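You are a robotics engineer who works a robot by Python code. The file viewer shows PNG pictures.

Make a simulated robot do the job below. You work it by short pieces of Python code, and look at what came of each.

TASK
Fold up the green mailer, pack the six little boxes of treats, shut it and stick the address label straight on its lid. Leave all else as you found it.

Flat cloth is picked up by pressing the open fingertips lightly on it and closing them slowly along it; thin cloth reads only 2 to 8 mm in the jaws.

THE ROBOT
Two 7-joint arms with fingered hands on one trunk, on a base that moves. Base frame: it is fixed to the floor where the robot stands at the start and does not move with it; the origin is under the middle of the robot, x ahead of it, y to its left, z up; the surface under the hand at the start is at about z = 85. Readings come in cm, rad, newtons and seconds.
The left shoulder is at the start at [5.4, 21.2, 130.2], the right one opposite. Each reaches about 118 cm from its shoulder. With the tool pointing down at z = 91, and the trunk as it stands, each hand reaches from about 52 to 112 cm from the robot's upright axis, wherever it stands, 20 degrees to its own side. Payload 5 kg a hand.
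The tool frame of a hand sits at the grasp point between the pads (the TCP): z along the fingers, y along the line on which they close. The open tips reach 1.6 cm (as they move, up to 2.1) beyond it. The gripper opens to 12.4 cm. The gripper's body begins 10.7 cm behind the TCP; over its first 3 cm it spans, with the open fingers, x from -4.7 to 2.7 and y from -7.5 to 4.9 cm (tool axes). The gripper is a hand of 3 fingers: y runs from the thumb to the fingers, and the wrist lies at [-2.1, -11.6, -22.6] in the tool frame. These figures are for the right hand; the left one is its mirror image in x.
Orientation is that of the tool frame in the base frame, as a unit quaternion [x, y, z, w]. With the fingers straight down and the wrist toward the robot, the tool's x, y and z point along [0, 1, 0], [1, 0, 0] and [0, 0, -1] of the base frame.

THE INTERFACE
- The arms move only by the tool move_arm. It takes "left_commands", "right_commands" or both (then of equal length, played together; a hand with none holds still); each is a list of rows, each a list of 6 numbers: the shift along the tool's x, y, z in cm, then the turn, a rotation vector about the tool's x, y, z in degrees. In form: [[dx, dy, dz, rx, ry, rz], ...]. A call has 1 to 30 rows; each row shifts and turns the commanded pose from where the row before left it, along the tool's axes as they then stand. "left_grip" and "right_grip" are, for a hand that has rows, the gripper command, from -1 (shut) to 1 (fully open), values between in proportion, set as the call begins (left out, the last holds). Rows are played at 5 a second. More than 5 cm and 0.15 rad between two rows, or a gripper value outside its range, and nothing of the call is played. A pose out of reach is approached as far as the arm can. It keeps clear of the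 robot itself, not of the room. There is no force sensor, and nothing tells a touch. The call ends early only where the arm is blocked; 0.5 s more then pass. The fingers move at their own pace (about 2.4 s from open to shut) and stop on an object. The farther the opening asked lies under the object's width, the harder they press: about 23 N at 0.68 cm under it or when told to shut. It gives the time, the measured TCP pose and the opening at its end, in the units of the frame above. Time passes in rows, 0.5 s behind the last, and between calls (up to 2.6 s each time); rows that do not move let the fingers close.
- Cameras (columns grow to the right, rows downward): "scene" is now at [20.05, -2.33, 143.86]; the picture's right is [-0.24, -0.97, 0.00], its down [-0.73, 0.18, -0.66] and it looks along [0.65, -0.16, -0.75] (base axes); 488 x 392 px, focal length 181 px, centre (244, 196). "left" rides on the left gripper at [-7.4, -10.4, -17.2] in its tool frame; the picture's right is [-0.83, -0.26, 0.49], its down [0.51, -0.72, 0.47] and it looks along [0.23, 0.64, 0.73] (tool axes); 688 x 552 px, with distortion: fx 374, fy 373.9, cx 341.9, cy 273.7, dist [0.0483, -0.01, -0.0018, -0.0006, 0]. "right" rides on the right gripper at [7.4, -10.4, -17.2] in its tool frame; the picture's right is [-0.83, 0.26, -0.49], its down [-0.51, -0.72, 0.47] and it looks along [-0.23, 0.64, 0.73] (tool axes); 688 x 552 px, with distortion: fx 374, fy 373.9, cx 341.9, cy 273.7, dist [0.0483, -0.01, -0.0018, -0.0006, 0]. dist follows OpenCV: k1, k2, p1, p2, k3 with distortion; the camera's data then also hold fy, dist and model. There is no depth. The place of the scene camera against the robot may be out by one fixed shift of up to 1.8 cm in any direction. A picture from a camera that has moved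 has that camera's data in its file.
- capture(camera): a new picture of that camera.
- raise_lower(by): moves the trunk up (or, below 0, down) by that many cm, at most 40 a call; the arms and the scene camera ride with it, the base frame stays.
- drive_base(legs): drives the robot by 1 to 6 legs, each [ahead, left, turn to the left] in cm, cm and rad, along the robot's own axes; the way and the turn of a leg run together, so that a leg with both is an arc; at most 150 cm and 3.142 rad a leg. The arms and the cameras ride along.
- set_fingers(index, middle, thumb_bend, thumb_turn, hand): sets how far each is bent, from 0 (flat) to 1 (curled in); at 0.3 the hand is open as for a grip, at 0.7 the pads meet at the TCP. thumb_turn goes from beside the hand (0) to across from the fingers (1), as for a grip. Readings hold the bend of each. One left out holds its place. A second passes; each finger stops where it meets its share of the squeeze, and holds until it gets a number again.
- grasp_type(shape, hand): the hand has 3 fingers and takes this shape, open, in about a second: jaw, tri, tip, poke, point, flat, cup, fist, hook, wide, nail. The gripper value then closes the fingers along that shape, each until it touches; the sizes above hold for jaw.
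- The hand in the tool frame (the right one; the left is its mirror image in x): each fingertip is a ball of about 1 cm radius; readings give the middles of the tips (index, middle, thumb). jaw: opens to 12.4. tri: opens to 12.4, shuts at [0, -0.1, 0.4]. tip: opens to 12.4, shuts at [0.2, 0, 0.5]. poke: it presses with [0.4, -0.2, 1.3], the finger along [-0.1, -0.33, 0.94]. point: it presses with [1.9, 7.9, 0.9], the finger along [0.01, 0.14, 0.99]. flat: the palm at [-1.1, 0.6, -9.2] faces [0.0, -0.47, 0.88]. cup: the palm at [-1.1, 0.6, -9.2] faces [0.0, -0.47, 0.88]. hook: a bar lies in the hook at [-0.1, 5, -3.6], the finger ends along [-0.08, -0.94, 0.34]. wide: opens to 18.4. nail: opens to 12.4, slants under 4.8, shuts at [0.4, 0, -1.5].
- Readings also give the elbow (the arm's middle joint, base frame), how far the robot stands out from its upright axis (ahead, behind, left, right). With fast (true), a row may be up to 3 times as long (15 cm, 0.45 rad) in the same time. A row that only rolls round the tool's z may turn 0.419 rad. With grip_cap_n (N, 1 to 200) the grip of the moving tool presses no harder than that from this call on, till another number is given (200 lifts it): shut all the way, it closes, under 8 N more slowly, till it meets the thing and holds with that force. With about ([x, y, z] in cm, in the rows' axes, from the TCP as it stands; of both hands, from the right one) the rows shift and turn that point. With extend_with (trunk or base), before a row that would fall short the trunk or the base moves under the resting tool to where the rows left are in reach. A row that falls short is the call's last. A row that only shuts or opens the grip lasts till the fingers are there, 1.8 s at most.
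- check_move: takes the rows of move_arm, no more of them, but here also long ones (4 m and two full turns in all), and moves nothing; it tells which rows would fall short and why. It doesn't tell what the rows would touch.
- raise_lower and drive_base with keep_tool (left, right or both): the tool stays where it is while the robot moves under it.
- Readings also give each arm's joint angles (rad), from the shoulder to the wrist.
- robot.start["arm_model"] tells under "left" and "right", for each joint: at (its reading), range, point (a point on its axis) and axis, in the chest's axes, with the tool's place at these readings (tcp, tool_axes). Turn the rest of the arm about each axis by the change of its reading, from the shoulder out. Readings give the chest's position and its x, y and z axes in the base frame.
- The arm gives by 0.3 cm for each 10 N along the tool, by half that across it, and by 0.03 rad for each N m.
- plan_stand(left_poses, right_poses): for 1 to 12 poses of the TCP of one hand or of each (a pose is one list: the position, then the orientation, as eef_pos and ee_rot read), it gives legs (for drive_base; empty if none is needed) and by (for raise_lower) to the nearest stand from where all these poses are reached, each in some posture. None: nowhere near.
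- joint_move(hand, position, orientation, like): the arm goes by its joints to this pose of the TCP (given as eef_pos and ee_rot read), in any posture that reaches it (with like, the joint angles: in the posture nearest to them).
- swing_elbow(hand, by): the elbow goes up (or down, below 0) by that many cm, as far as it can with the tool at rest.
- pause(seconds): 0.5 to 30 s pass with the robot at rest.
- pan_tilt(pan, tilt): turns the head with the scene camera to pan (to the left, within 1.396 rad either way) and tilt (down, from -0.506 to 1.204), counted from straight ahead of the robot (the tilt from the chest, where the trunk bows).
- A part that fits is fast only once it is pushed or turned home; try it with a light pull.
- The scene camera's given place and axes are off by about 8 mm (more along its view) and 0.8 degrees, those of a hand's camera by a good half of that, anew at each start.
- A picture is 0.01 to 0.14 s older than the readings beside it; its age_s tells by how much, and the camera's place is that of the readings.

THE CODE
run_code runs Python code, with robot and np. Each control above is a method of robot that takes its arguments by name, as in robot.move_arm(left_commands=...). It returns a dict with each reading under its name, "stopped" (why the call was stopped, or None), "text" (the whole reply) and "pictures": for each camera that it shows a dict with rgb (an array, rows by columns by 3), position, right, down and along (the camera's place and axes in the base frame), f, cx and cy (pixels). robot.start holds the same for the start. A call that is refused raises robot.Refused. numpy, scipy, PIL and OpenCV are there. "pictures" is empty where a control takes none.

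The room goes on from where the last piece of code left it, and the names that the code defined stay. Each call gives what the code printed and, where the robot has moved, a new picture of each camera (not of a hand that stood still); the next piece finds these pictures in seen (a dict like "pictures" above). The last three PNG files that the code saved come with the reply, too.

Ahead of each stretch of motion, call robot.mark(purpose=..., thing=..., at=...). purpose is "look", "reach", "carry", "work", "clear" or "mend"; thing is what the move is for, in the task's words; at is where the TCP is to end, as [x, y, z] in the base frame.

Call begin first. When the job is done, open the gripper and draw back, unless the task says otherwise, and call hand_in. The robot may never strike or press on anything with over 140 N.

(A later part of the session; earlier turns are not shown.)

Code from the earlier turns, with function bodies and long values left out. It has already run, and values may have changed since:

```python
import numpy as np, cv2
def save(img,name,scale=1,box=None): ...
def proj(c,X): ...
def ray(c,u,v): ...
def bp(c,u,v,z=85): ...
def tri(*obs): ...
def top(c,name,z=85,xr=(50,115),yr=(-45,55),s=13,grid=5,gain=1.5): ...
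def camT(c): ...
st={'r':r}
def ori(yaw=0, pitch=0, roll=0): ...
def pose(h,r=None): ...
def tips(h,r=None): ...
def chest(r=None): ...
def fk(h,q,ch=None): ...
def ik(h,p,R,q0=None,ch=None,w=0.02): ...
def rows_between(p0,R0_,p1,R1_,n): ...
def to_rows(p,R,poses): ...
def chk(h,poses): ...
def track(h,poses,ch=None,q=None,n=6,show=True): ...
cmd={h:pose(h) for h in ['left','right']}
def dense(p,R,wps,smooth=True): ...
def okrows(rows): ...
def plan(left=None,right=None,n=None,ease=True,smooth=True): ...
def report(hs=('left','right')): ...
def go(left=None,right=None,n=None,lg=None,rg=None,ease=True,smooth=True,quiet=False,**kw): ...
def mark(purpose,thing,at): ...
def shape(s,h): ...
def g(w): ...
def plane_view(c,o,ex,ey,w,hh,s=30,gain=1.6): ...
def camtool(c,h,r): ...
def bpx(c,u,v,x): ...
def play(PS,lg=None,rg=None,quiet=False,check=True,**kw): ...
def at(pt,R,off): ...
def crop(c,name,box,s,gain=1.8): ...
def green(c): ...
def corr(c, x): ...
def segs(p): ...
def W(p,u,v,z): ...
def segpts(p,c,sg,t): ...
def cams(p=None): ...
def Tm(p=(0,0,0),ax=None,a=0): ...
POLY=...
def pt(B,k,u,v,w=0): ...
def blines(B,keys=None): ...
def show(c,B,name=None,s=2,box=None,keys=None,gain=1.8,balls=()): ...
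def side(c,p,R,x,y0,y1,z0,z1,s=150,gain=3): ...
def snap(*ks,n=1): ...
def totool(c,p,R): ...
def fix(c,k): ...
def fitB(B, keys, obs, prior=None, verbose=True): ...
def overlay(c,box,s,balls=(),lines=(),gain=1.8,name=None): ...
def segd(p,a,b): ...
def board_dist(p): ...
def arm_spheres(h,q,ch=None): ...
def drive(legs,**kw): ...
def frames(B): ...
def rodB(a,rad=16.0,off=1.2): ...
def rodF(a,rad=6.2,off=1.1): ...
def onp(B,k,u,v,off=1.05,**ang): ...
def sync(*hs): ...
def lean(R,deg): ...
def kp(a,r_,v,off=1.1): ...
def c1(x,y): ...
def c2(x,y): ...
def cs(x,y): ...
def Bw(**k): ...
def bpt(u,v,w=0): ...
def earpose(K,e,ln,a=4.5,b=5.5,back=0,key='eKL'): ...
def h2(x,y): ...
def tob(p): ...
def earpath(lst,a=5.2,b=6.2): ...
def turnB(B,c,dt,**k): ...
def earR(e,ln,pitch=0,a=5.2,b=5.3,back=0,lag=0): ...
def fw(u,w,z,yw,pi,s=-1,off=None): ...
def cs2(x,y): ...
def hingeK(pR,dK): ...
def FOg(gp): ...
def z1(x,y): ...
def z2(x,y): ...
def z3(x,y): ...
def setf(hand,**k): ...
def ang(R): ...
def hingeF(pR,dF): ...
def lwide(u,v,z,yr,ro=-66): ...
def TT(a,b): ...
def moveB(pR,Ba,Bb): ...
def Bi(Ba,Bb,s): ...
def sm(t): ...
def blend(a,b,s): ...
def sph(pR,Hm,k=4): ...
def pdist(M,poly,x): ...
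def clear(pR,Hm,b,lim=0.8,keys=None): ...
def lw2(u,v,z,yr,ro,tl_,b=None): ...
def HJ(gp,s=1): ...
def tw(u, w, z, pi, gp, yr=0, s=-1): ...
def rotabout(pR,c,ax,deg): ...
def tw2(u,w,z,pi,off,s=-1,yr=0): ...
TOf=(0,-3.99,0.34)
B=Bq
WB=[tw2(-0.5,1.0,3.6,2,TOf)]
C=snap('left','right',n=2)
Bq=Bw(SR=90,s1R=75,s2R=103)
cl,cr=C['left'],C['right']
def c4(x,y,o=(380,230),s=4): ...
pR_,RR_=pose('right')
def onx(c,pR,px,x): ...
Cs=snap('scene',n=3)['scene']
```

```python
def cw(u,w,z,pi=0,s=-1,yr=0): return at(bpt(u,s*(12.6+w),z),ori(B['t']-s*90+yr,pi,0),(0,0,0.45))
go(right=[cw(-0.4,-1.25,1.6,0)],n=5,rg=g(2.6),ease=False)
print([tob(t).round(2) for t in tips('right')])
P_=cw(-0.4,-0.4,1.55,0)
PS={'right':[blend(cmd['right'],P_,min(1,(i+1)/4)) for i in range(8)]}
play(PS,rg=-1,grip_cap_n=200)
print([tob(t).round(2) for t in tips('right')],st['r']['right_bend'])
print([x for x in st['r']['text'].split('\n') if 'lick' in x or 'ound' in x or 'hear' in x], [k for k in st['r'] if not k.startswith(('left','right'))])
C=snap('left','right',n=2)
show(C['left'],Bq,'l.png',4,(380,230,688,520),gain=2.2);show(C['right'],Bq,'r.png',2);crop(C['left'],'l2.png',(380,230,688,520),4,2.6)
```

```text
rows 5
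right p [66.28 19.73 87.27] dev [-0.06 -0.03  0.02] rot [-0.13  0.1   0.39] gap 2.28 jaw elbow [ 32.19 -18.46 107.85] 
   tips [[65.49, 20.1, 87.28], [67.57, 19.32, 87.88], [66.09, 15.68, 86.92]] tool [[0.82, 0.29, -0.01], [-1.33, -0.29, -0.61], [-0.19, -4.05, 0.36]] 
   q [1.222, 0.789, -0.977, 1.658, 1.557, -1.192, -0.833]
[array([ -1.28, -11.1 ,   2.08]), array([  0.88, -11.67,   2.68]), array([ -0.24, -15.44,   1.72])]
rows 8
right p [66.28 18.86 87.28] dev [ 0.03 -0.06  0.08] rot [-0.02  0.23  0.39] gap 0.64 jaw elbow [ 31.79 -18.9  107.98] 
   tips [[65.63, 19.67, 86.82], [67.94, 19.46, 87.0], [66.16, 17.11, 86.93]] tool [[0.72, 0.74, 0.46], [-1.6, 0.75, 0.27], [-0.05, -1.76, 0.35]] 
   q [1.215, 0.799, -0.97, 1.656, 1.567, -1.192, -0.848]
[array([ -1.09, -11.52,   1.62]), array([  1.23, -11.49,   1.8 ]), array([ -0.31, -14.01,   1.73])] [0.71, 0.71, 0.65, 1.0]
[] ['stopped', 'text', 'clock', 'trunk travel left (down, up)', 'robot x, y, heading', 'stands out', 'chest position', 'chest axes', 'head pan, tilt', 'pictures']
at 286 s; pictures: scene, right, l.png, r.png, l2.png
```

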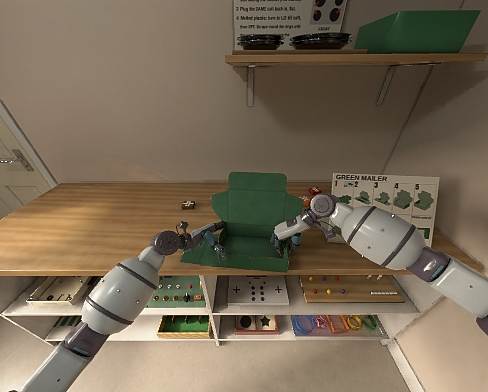

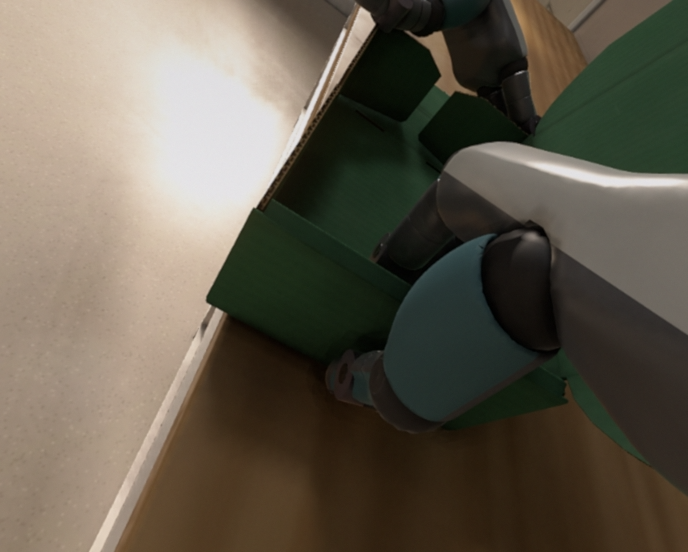

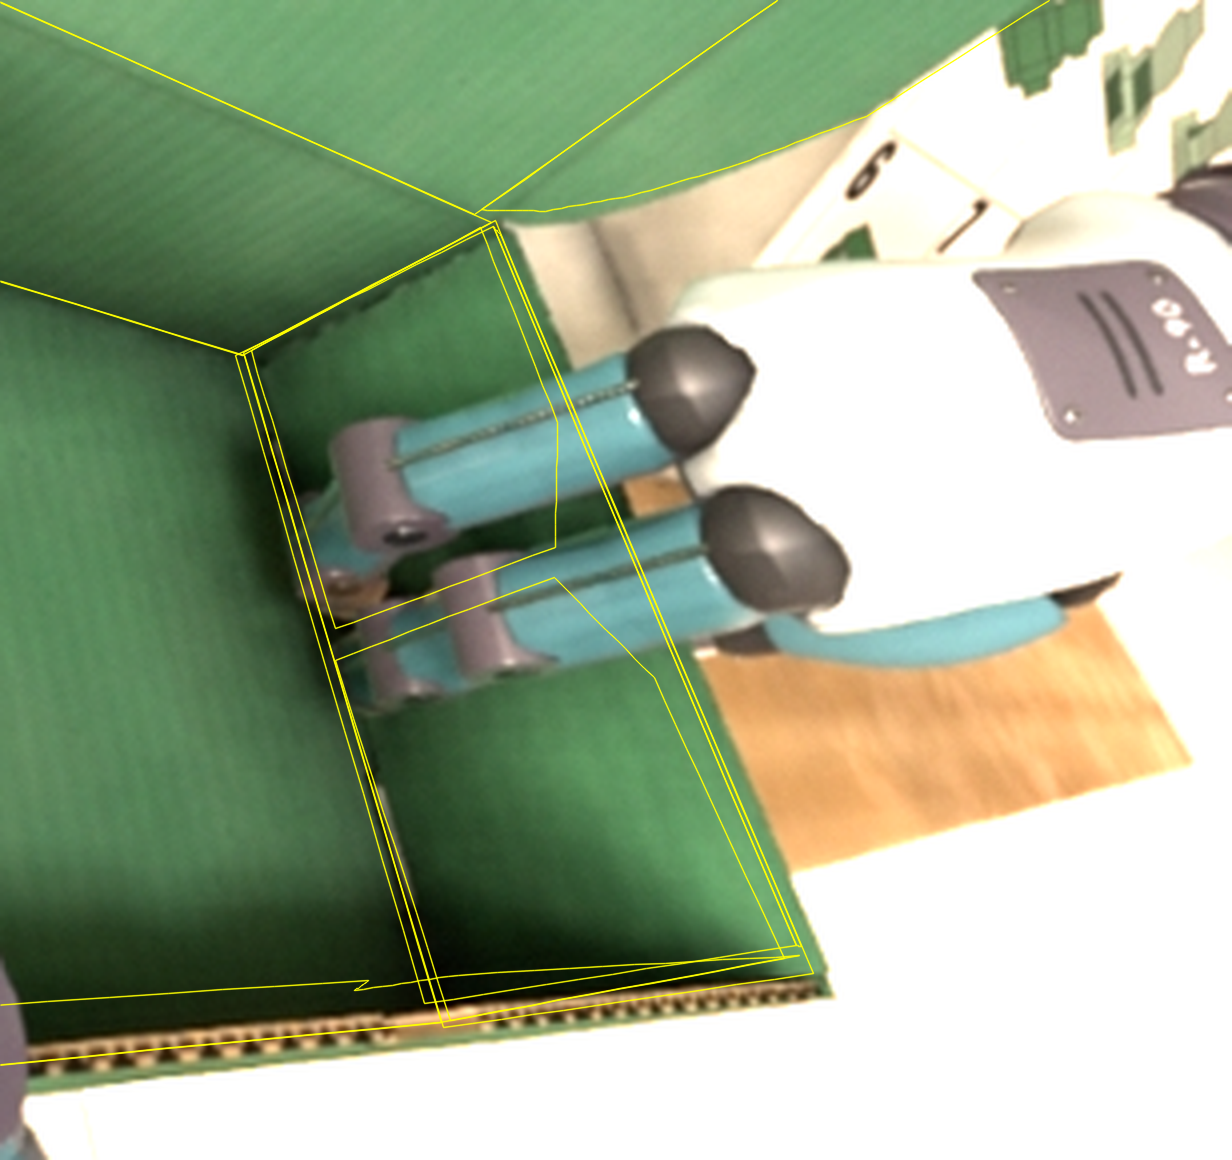

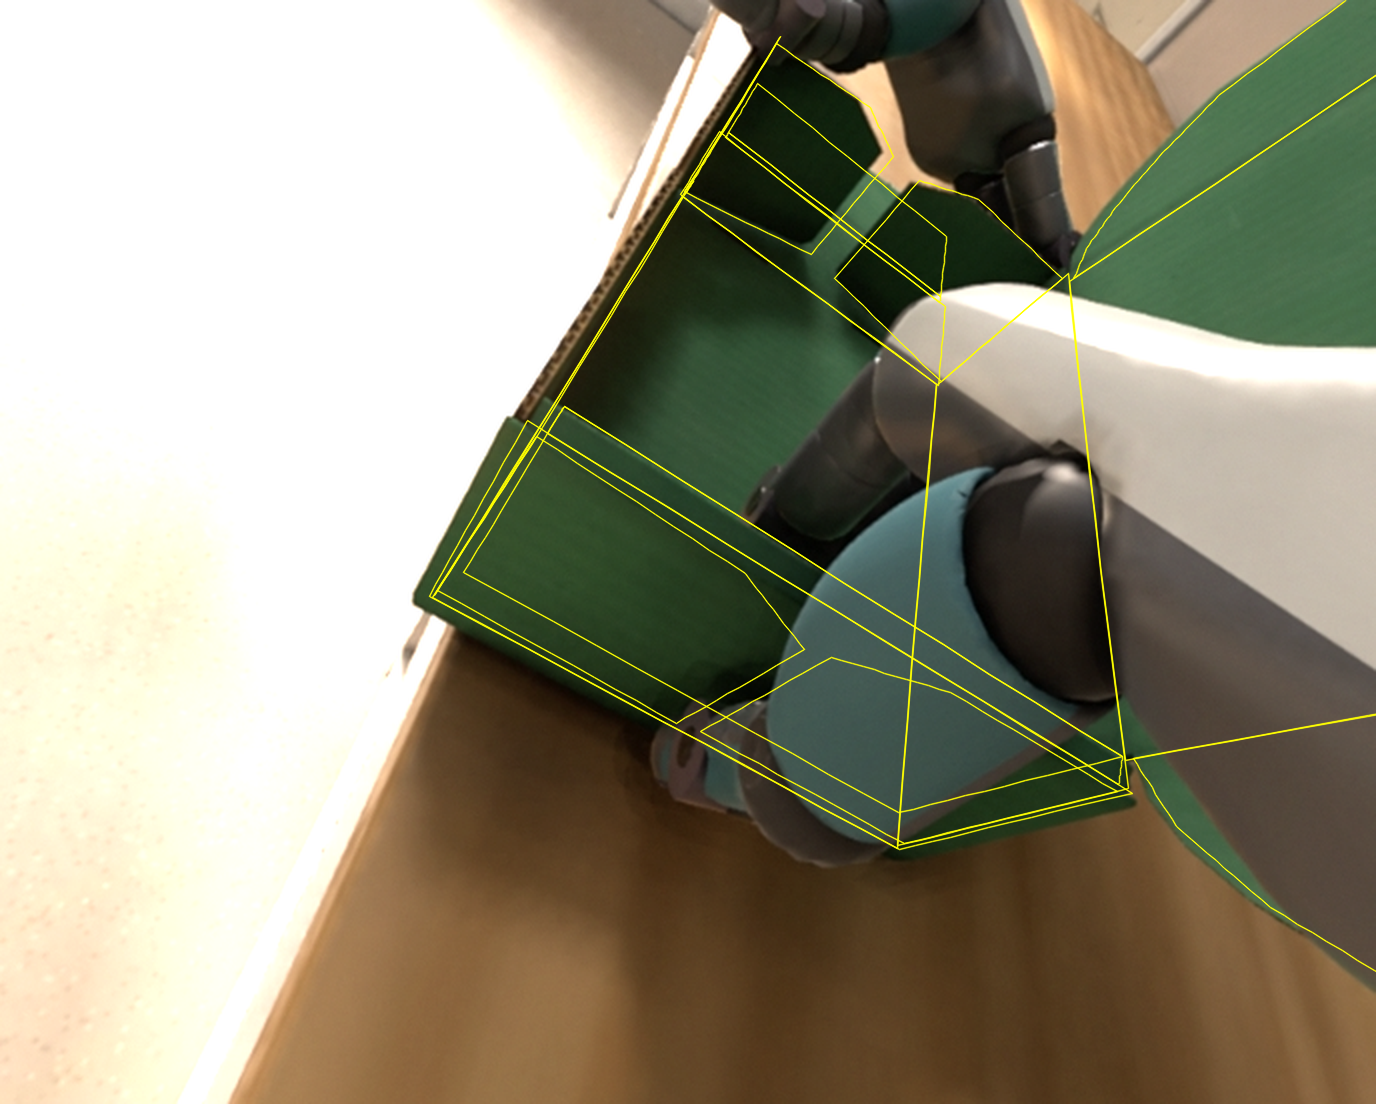

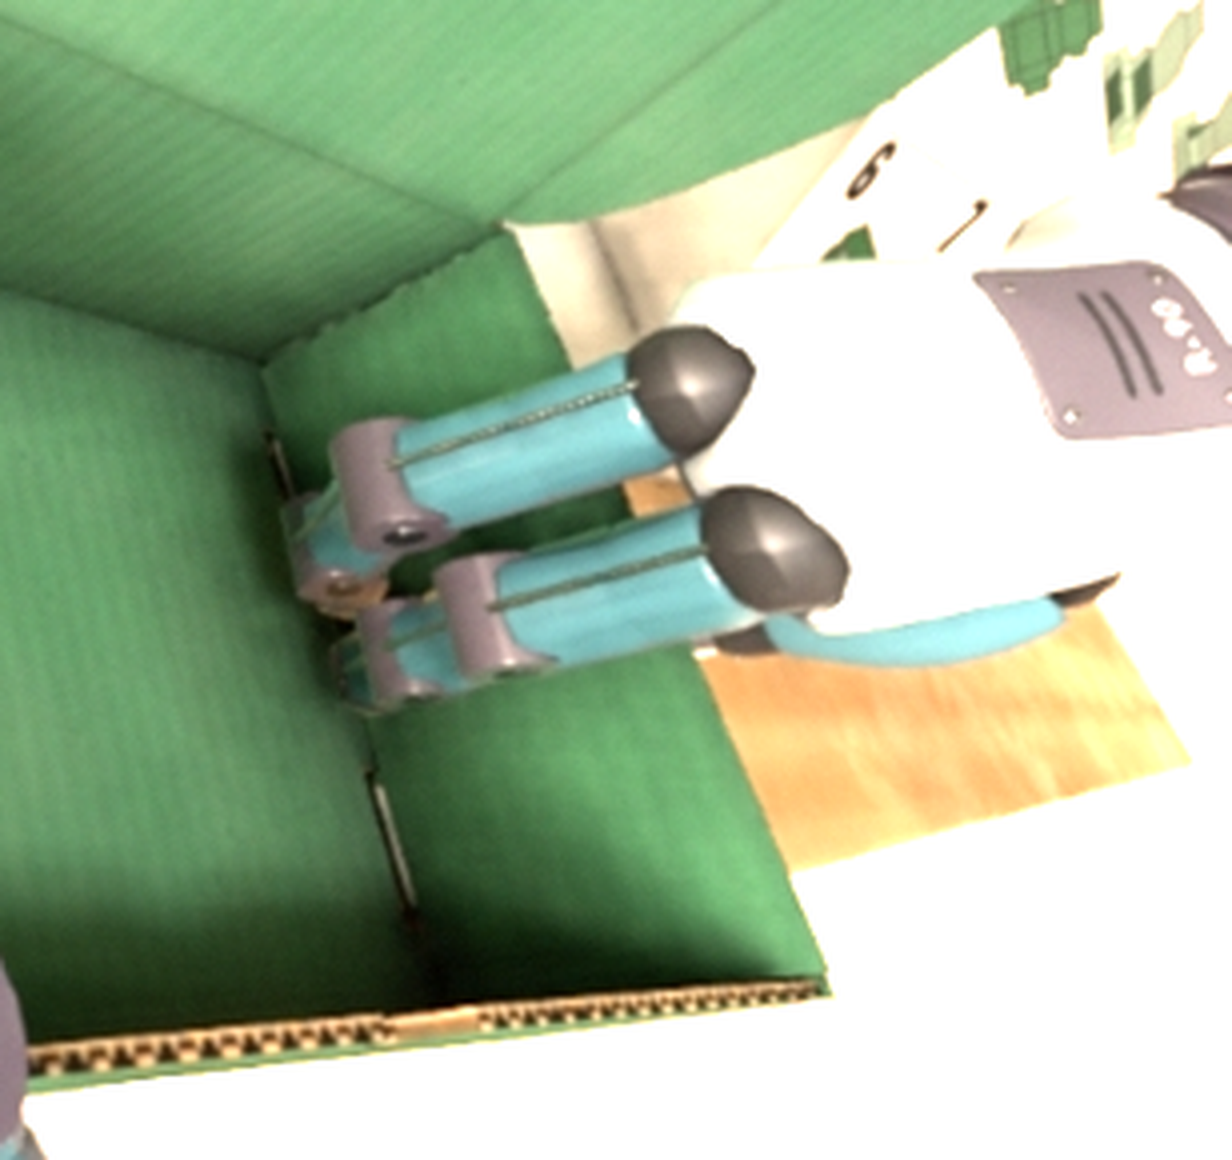

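```python
print(st['r']['text'][-700:])
C=snap('left',n=8)
cl=C['left']
def zoom(c,name,box,s,lo=0,hi=120,gam=0.6):
    im=np.clip((c['rgb']-lo)/(hi-lo),0,1)**gam*255; save(im,name,s,box)
zoom(cl,'l2.png',(450,405,505,480),14,hi=90)
zoom(cl,'l3.png',(425,300,480,375),14,hi=90)
```

```text
1.87]
right_eef_pos: [68.88, -2.06, 87.28]
right_ee_rot: [0.199, 0.98, 0.0, -0.002]
right_finger_gap: 0.64
right_shape: jaw
right_bend: [0.71, 0.71, 0.65, 1.0]
right_fingertips: [[0.72, 0.74, 0.46], [-1.6, 0.75, 0.27], [-0.05, -1.76, 0.35]]
right_joint angles: [1.215, 0.799, -0.97, 1.656, 1.567, -1.192, -0.848]
right_elbow: [24.59, -27.63, 107.98]
right joints allow a turn about the tool's z of: [3.316, -2.443]
trunk travel left (down, up): [-49.0, 7.3]
robot x, y, heading: [8.01, 33.43, -0.295]
stands out: [82.6, 26.0, 53.8, 63.0]
chest position: [11.48, 32.3, 130.78]
chest axes: [[0.8931, -0.2725, -0.3581], [0.2918, 0.9565, -0.0001], [0.3425, -0.1044, 0.9337]]
head pan, tilt: [-0.002, 0.6]
at 286 s; pictures: l2.png, l3.png
```

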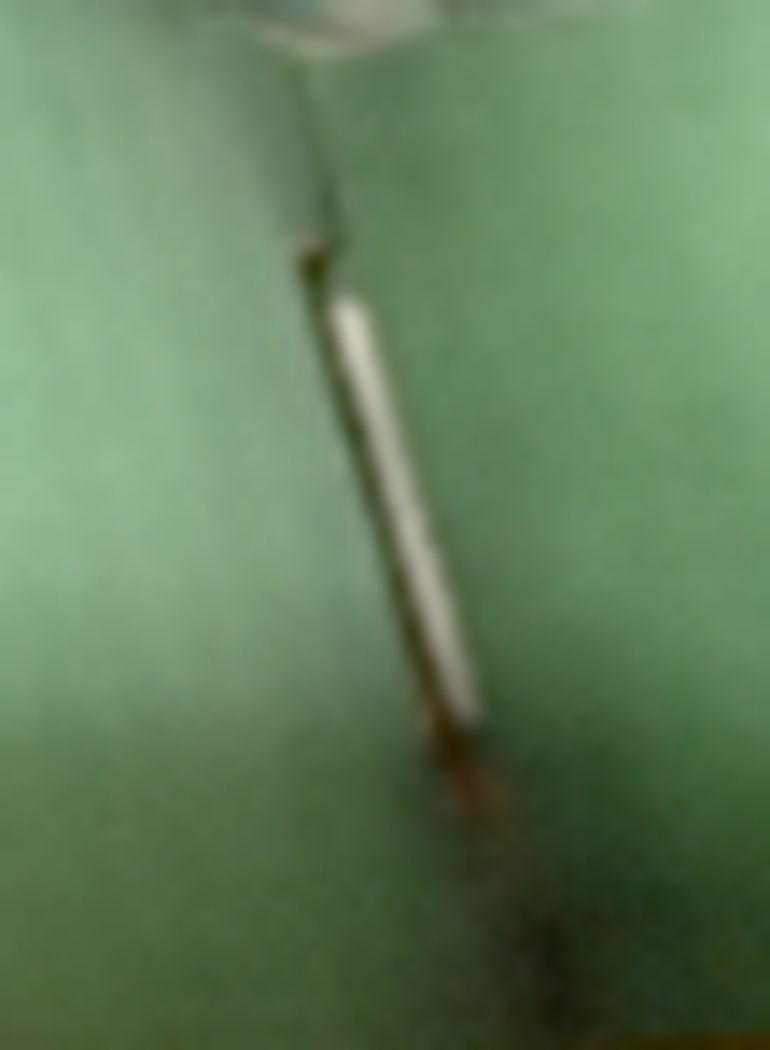

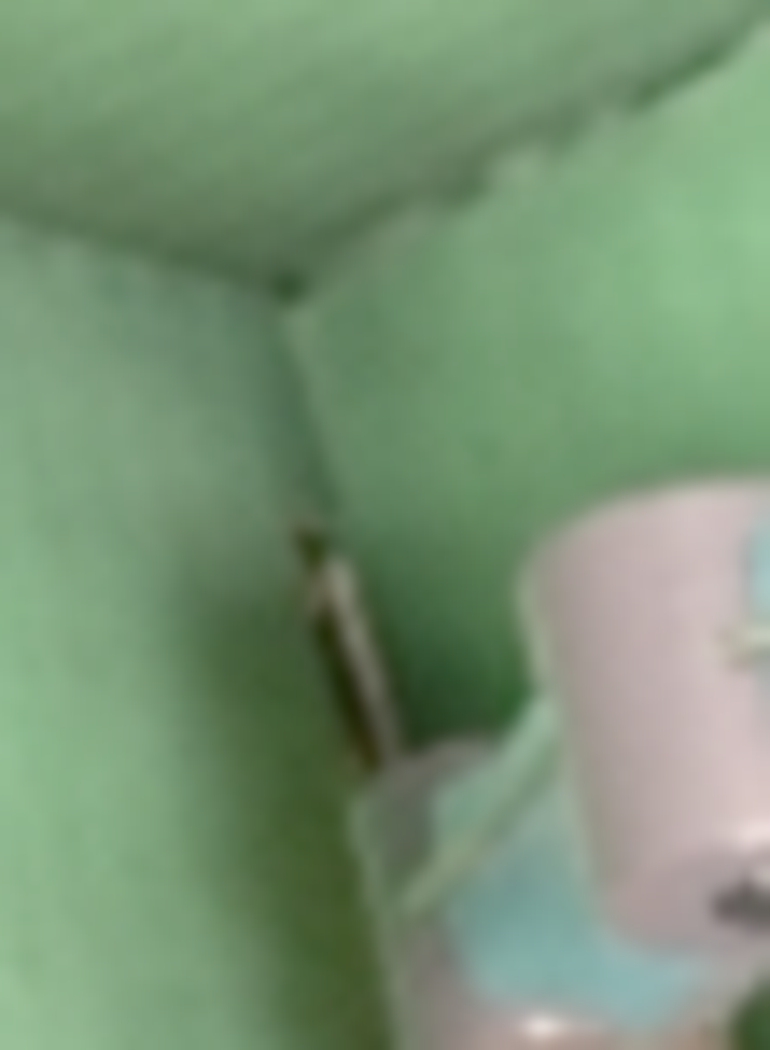

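```python
P_=(cmd['right'][0]+np.array([0,0,-0.55]),cmd['right'][1])
r=go(right=[P_],n=3)
print([tob(t).round(2) for t in tips('right')],st['r']['right_bend'])
print([x for x in r['text'].split('\n') if not x.startswith(('left','right','chest','head','trunk','robot','stands'))])
C=snap('left','right',n=6)
cl=C['left']
zoom(cl,'l2.png',(450,405,505,480),14,hi=90)
crop(cl,'l3.png',(380,230,688,520),4,2.6)
```

```text
rows 3
right p [66.27 18.98 87.1 ] dev [0.02 0.06 0.45] rot [-0.01  0.11  0.28] gap 0.64 jaw elbow [ 31.23 -19.   108.43] 
   tips [[65.6, 19.63, 86.71], [67.94, 19.57, 86.83], [66.16, 17.22, 86.75]] tool [[0.73, 0.59, 0.39], [-1.6, 0.75, 0.27], [-0.05, -1.76, 0.35]] 
   q [1.213, 0.798, -0.97, 1.653, 1.567, -1.19, -0.852]
[array([ -1.12, -11.56,   1.51]), array([  1.21, -11.38,   1.63]), array([ -0.32, -13.9 ,   1.55])] [0.71, 0.71, 0.65, 1.0]
['clock: 287.0']
at 287 s; pictures: scene, l2.png, l3.png
```

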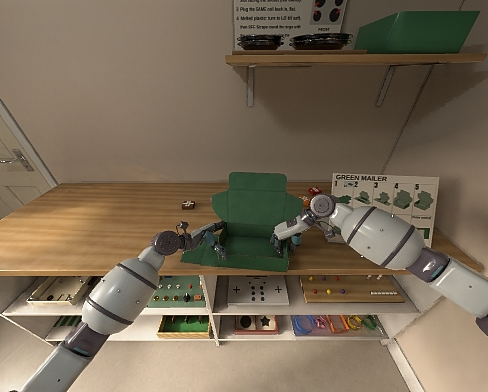

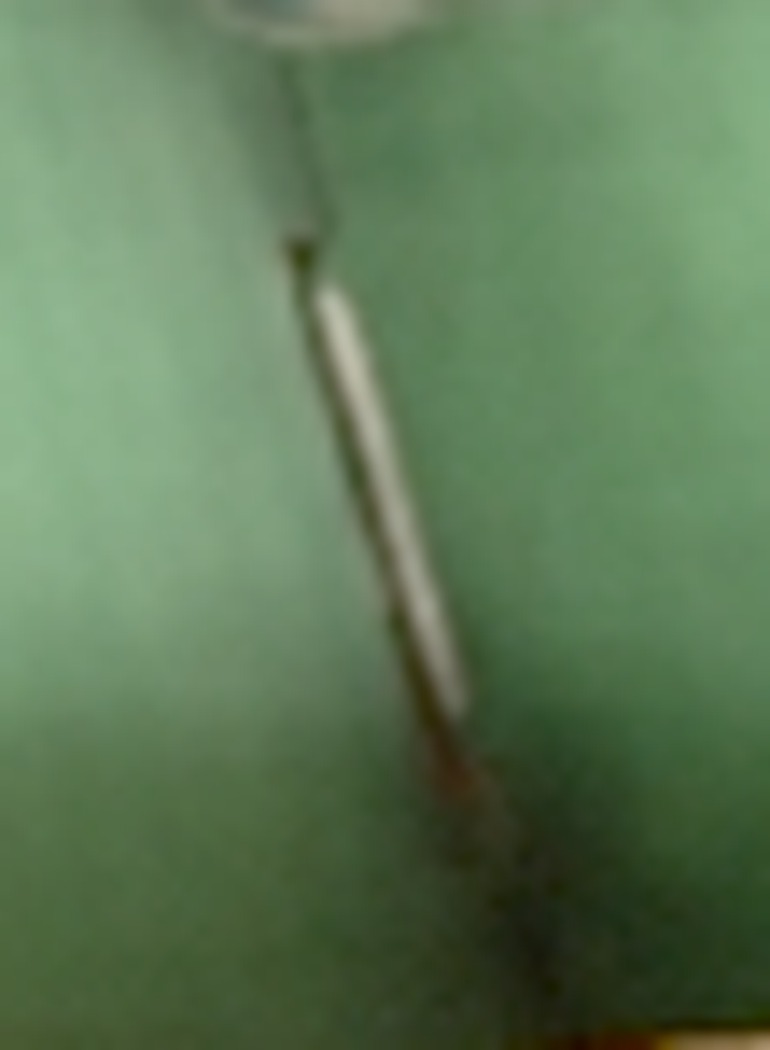

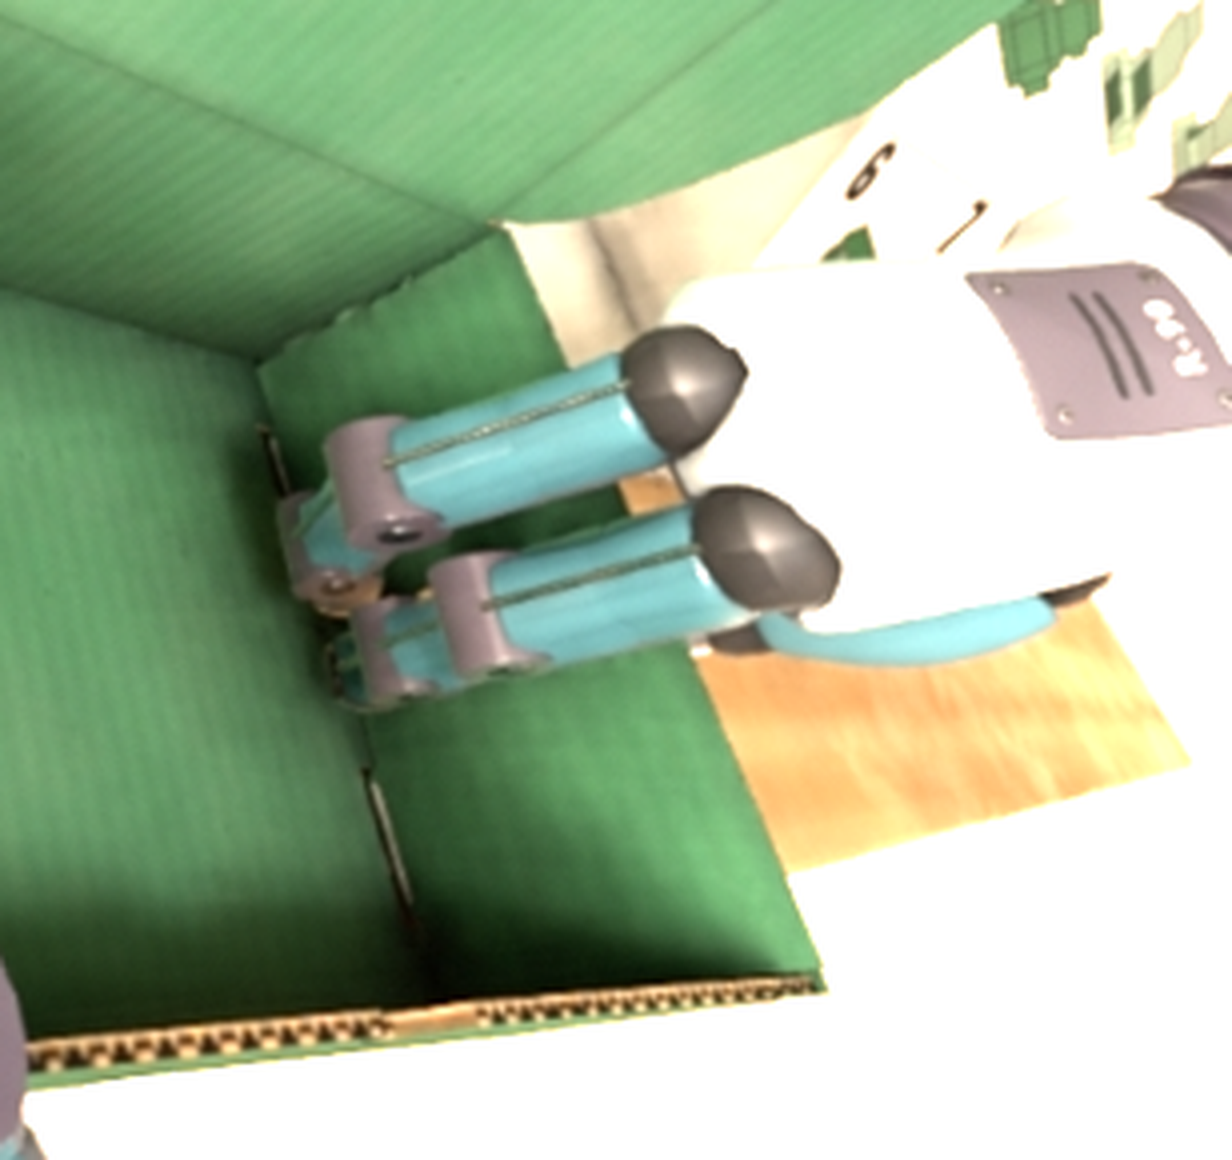

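```python
cl,cr=C['left'],C['right']
zoom(cl,'l2.png',(555,455,605,495),22,hi=150,gam=0.7)
zoom(cr,'r2.png',(235,180,295,230),18,hi=110,gam=0.6)
crop(cr,'r.png',(0,0,688,552),2,2.4)
```

```text
at 287 s; pictures: l2.png, r2.png, r.png
```

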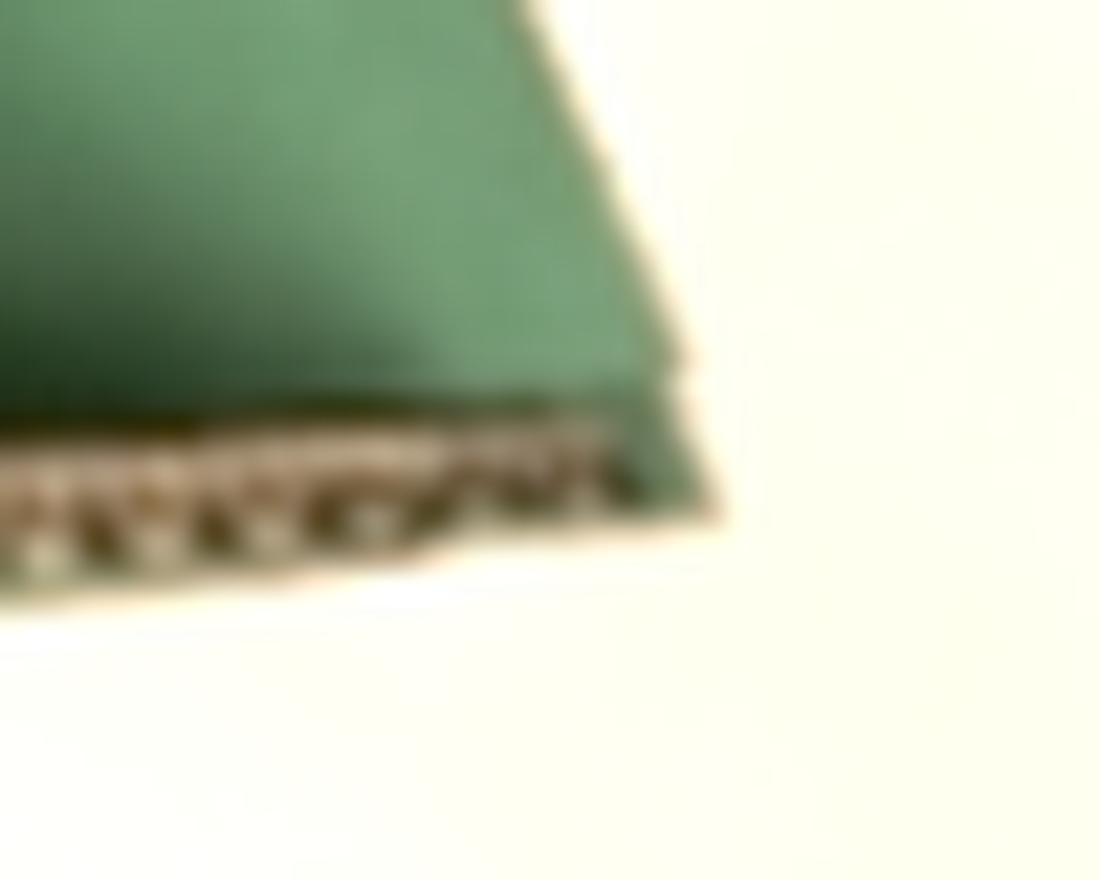

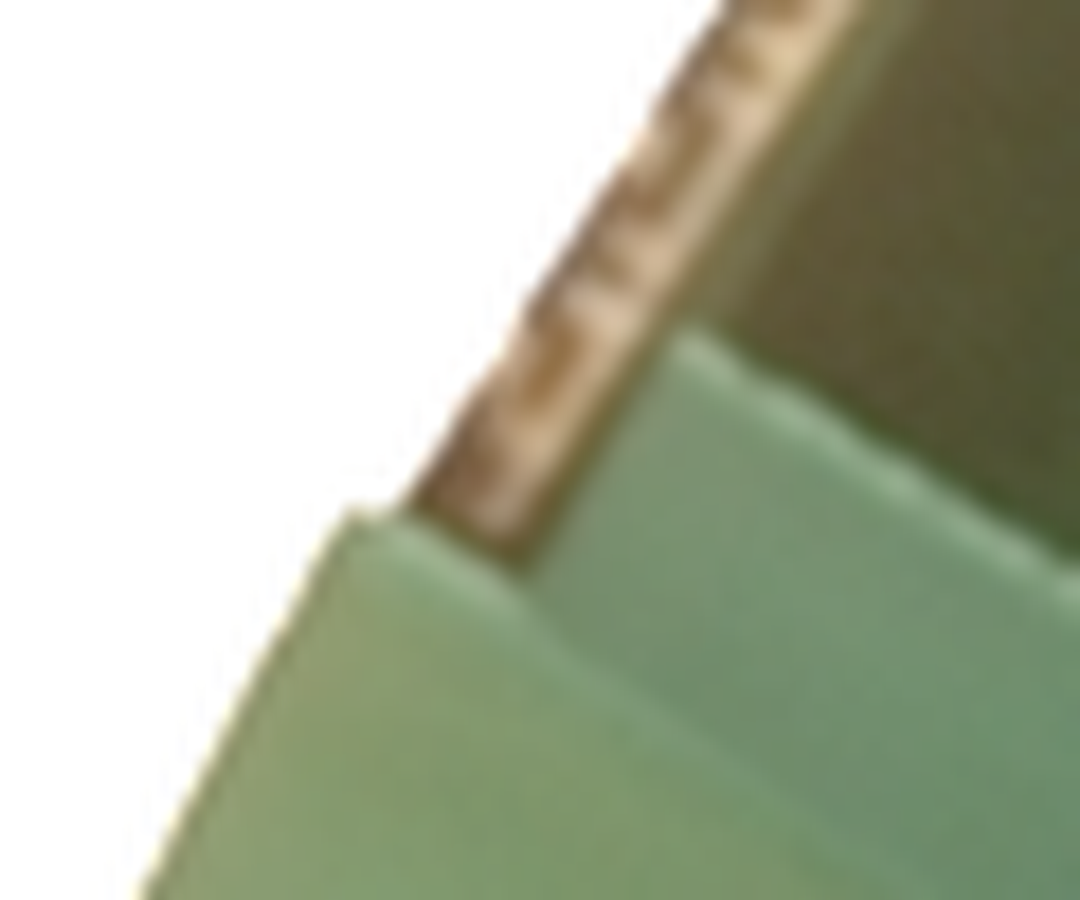

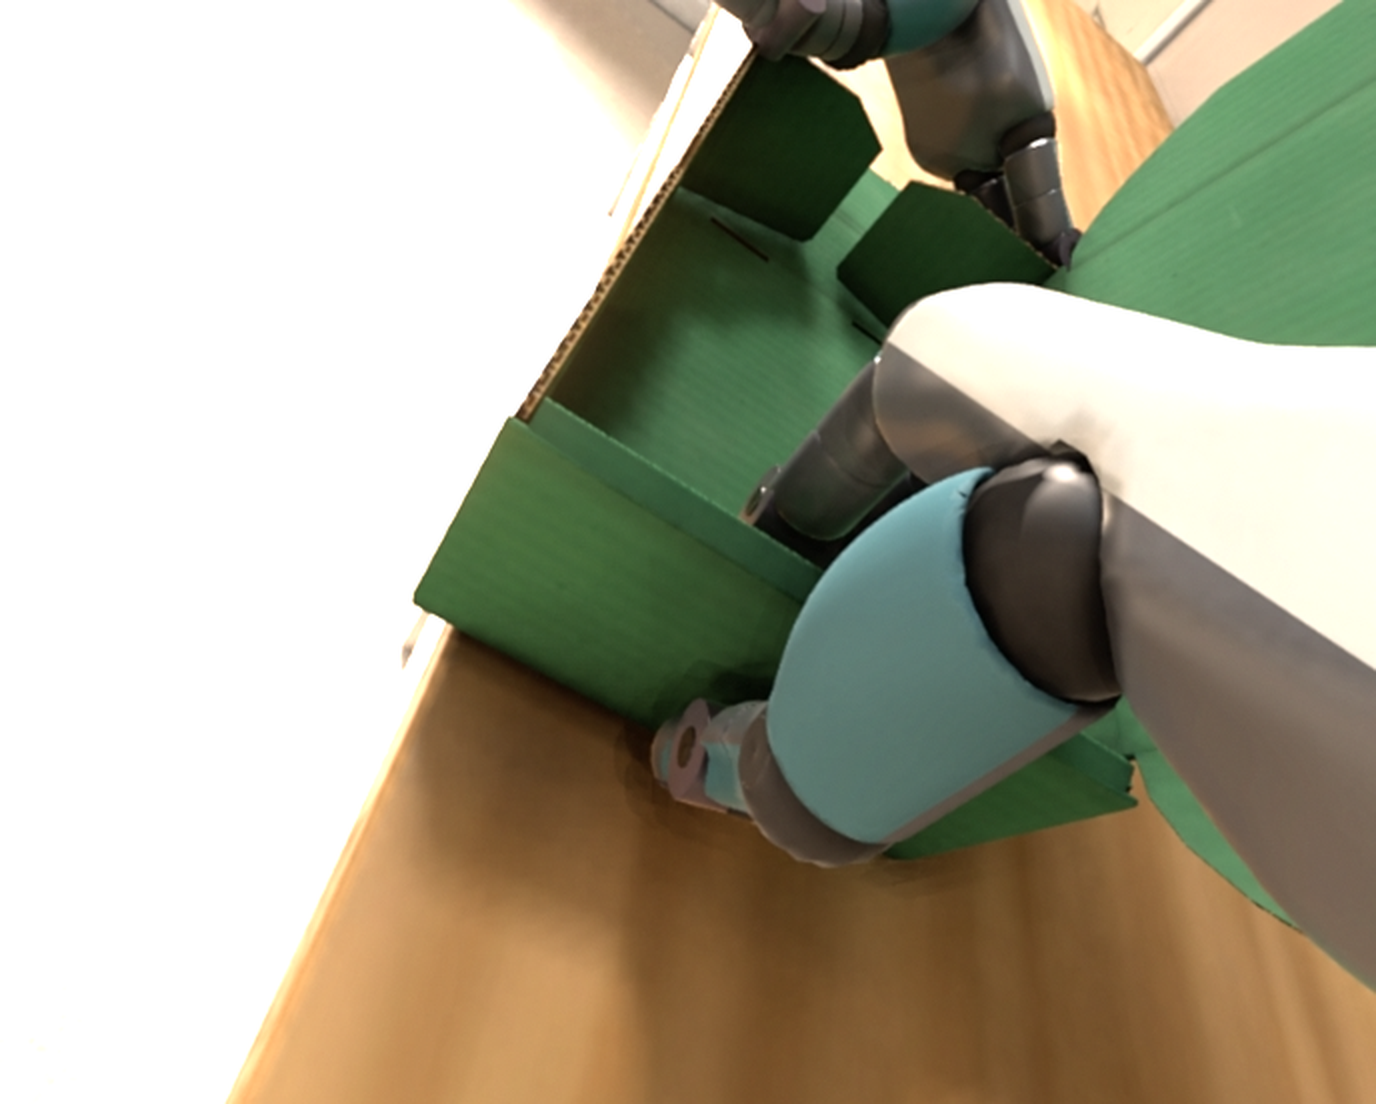

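```python
ob=[(cl,'F',-7.84,-12.5,*c4(817,986)),(cl,'Lid',0,-11.75,*c4(497,222)),(cl,'base',8.1,-12.1,*c4(258,362)),(cl,'base',-3.0,-12.1,*c4(368,772)),
(cr,'SR',-8.2,-7.9,*h2(510,417)),(cr,'SR',-8.2,0,*h2(415,600)),(cr,'SR',8.2,-7.9,*h2(1137,802)),(cr,'eFL',-6.3,7.75,*h2(881,149)),(cr,'eFL',-0.3,7.75,*h2(806,240)),(cr,'eKL',6.3,7.75,*h2(911,182)),(cr,'eKL',0.3,7.75,*h2(837,271)),(cr,'base',-8.1,12.6,*h2(678,186)),(cr,'Lid',0,11.75,*h2(1068,270))]
B=fitB(Bw(SR=90,s1R=90,s2R=90,eFR=90,eKR=90),['x','y','t','F','K','eFL','eKL'],ob)
def HJ(gp,s=1):
    G_=[0,6,12.4,18.4]
    def ip(*rows): return tuple(np.interp(gp,G_,[r_[k] for r_ in rows]) for k in range(4))
    i=[ip((0.8,1.0,0.5,1),(0.82,4.05,0.5,1),(0.88,7.15,0.4,1),(0.83,10.1,-1.87,1)),ip((0.8,2.3,-0.8,1),(0.8,5.15,-1.0,1),(0.8,8.0,-1.3,1),(0.75,10.5,-3.7,1)),ip((0.7,4.3,-3.2,1.15),(0.7,6.15,-3.8,1.15),(0.7,7.9,-4.5,1.15),(0.6,9.3,-6.6,1.15)),(0.5,4.8,-9.0,1.5)]
    m=[(q[0]-2.4,)+tuple(q[1:]) for q in i]
    t=[ip((0,-1.1,0.4,1.05),(0,-4.05,0.36,1.05),(0,-7.2,0.2,1.05),(0,-10.36,-1.91,1.05)),ip((0,-3.2,-1.5,1.2),(0,-5.05,-2.18,1.2),(0,-6.7,-2.4,1.2),(0,-8.2,-3.5,1.2)),ip((0,-4.6,-5,1.45),(0,-5.3,-5.8,1.45),(0,-5.7,-6.2,1.45),(0,-6,-6.6,1.45)),(0,-3.9,-9.0,1.95),(0.5,-3.3,-12.3,2.0)]
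    o={'i':i,'m':m,'t':t}
    return {k:[(s*q[0],)+tuple(q[1:]) for q in v] for k,v in o.items()}
def lj(u,v,z,ro,yr=0,pi=0): return at(bpt(u,v,z),ori(B['t']+yr,pi,ro),(0,0,0.45))
def earmax(P_,Hm,key,e0):
    S_=sph(P_,Hm)
    for e in np.arange(e0,180,1.):
        M=frames(Bw(**{key:e,'F':89,'K':89}))[key]
        if min(pdist(M,POLY[key],x)-r_ for _,x,r_ in S_)>=0: return e
for gp,u_ in [(5.7,-0.4)]:
    eF,eK=67,75
    for v_ in (16.5,14,12,10,9,8,7,6.3,5.6):
        P_=lj(u_,v_,5.4,-28); eF=earmax(P_,HJ(gp,-1),'eFL',eF); eK=earmax(P_,HJ(gp,-1),'eKL',eK)
        print(gp,v_,eF,eK,clear(P_,HJ(gp,-1),B,1.0,['Lid','fL','K','F']))
print([tob(t).round(2) for t in tips('left')],[tob(t).round(2) for t in tips('right')])
track('left',[lj(-0.4,18,5.6,-35),lj(-0.4,6,5.4,-28)])
```

```text
{'x': 67.72, 'y': 30.73, 't': -5.91, 'F': 89.59, 'K': 90.96, 'eFL': 62.25, 'eKL': 68.38} res [-0.1 -1.4 -2.6  1.9 -4.  -0.6 -0.9  2.2  0.1  1.6 -0.4 -0.3 -4.1 -0.6  2.2 -4.5  0.2  1.4  2.3 -2.  -1.3  2.8 -1.   4.9 -3.   5.3]
5.7 16.5 67.0 75.0 {}
5.7 14 85.0 95.0 {}
5.7 12 114.0 118.0 {}
5.7 10 139.0 140.0 {}
5.7 9 149.0 148.0 {}
5.7 8 156.0 154.0 {}
5.7 7 161.0 157.0 {}
5.7 6.3 163.0 159.0 {}
5.7 5.6 164.0 160.0 {}
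[array([ 9.56, 10.43,  4.74]), array([ 9.1 , 10.92,  2.4 ]), array([-10.64,   9.83,   9.07])] [array([ -0.96, -11.26,   1.51]), array([  1.37, -11.08,   1.63]), array([ -0.16, -13.6 ,   1.55])]
left [69.2  48.93 91.17] err 0.00 q [ 0.83  0.72 -0.51  1.84  1.02 -1.01  0.66] elbow [21.58 85.83 98.26] wrist [ 59.2   64.73 108.42]
left [67.96 36.95 91.  ] err 0.00 q [ 0.91  0.54 -0.66  1.91  0.7  -1.18  0.85] elbow [26.47 78.44 95.5 ] wrist [ 57.73  50.55 109.91]
at 287 s; pictures: none, as the robot has not moved
```

```python
def gw(w): return float(np.clip(w/9.2-1,-1,1))
Wl=[lw2(11.4,14.2,5.2,-3,-64,14),lj(0.8,19.5,7.0,-52,-1,-5),lj(-0.1,19.2,6.2,-36),lj(-0.25,17.6,5.4,-29)]
PS=plan(left=Wl,n=14,ease=False)
for k_,P_ in enumerate(PS['left']):
    print(k_,tob(P_[0]).round(1),clear(P_,HJ(max(5.6,18.4-1.04*(k_+0.5)),-1),B,0.6),clear(P_,HJ(max(5.6,18.4-0.7*max(0,k_-1)),-1),B,0.3))
```

```text
0 [ 0.4 10.7  5.4] {'F:t0.50': -0.44, 'eFL:t0.50': -0.23} {'F:t0.50': -0.24, 'eFL:t0.50': -0.03}
1 [ 1.1 12.5  5.9] {} {}
2 [ 1.2 14.2  6.3] {} {}
3 [ 1.1 16.   6.6] {} {}
4 [ 1.  17.8  6.9] {} {}
5 [ 0.9 19.2  7.2] {} {}
6 [ 0.8 19.8  7.3] {} {}
7 [ 0.8 19.8  7.2] {} {}
8 [ 0.6 19.8  7.1] {} {}
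9 [ 0.4 19.7  7. ] {} {}
10 [ 0.1 19.6  6.8] {} {}
11 [-0.1 19.5  6.6] {} {}
12 [-0.2 18.9  6.2] {} {}
13 [-0.2 17.8  5.8] {} {}
at 287 s; pictures: none, as the robot has not moved
```

```python
Rr1=(cmd['right'][0]+np.array([0,0,0.35]),cmd['right'][1])
PS['right']=[blend(cmd['right'],Rr1,min(1,(i+1)/2)) for i in range(len(PS['left']))]
mark('reach','left ears of the green mailer',PS['left'][-1][0])
r=play(PS,lg=gw(5.6),grip_cap_n=200)
C=snap('left','right','scene',n=2)
show(C['left'],B,'l.png',2);show(C['right'],B,'r.png',2)
```

```text
rows 14
left p [69.32 48.46 91.28] dev [ 0.02 -0.02  0.29] rot [0.18 0.36 0.07] gap 8.85 wide elbow [23.05 85.33 98.53] 
   tips [[78.55, 47.32, 92.61], [73.21, 49.16, 90.11], [65.4, 48.61, 91.09]] tool [[-0.84, 9.29, -1.13], [1.51, 3.8, 0.48], [-0.11, -3.92, 0.31]] 
   q [0.86, 0.707, -0.543, 1.874, 0.918, -1.091, 0.698]
right p [66.25 18.95 87.14] dev [0.   0.03 0.14] rot [-0.02  0.23  0.16] gap 0.56 jaw elbow [ 31.6  -18.69 108.15] 
   tips [[65.3, 19.65, 86.71], [67.81, 19.55, 86.83], [66.15, 17.25, 86.89]] tool [[1.01, 0.61, 0.43], [-1.49, 0.75, 0.3], [-0.07, -1.7, 0.25]] 
   q [1.211, 0.798, -0.97, 1.655, 1.566, -1.192, -0.848]
at 290 s; pictures: scene, left, l.png, r.png
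```

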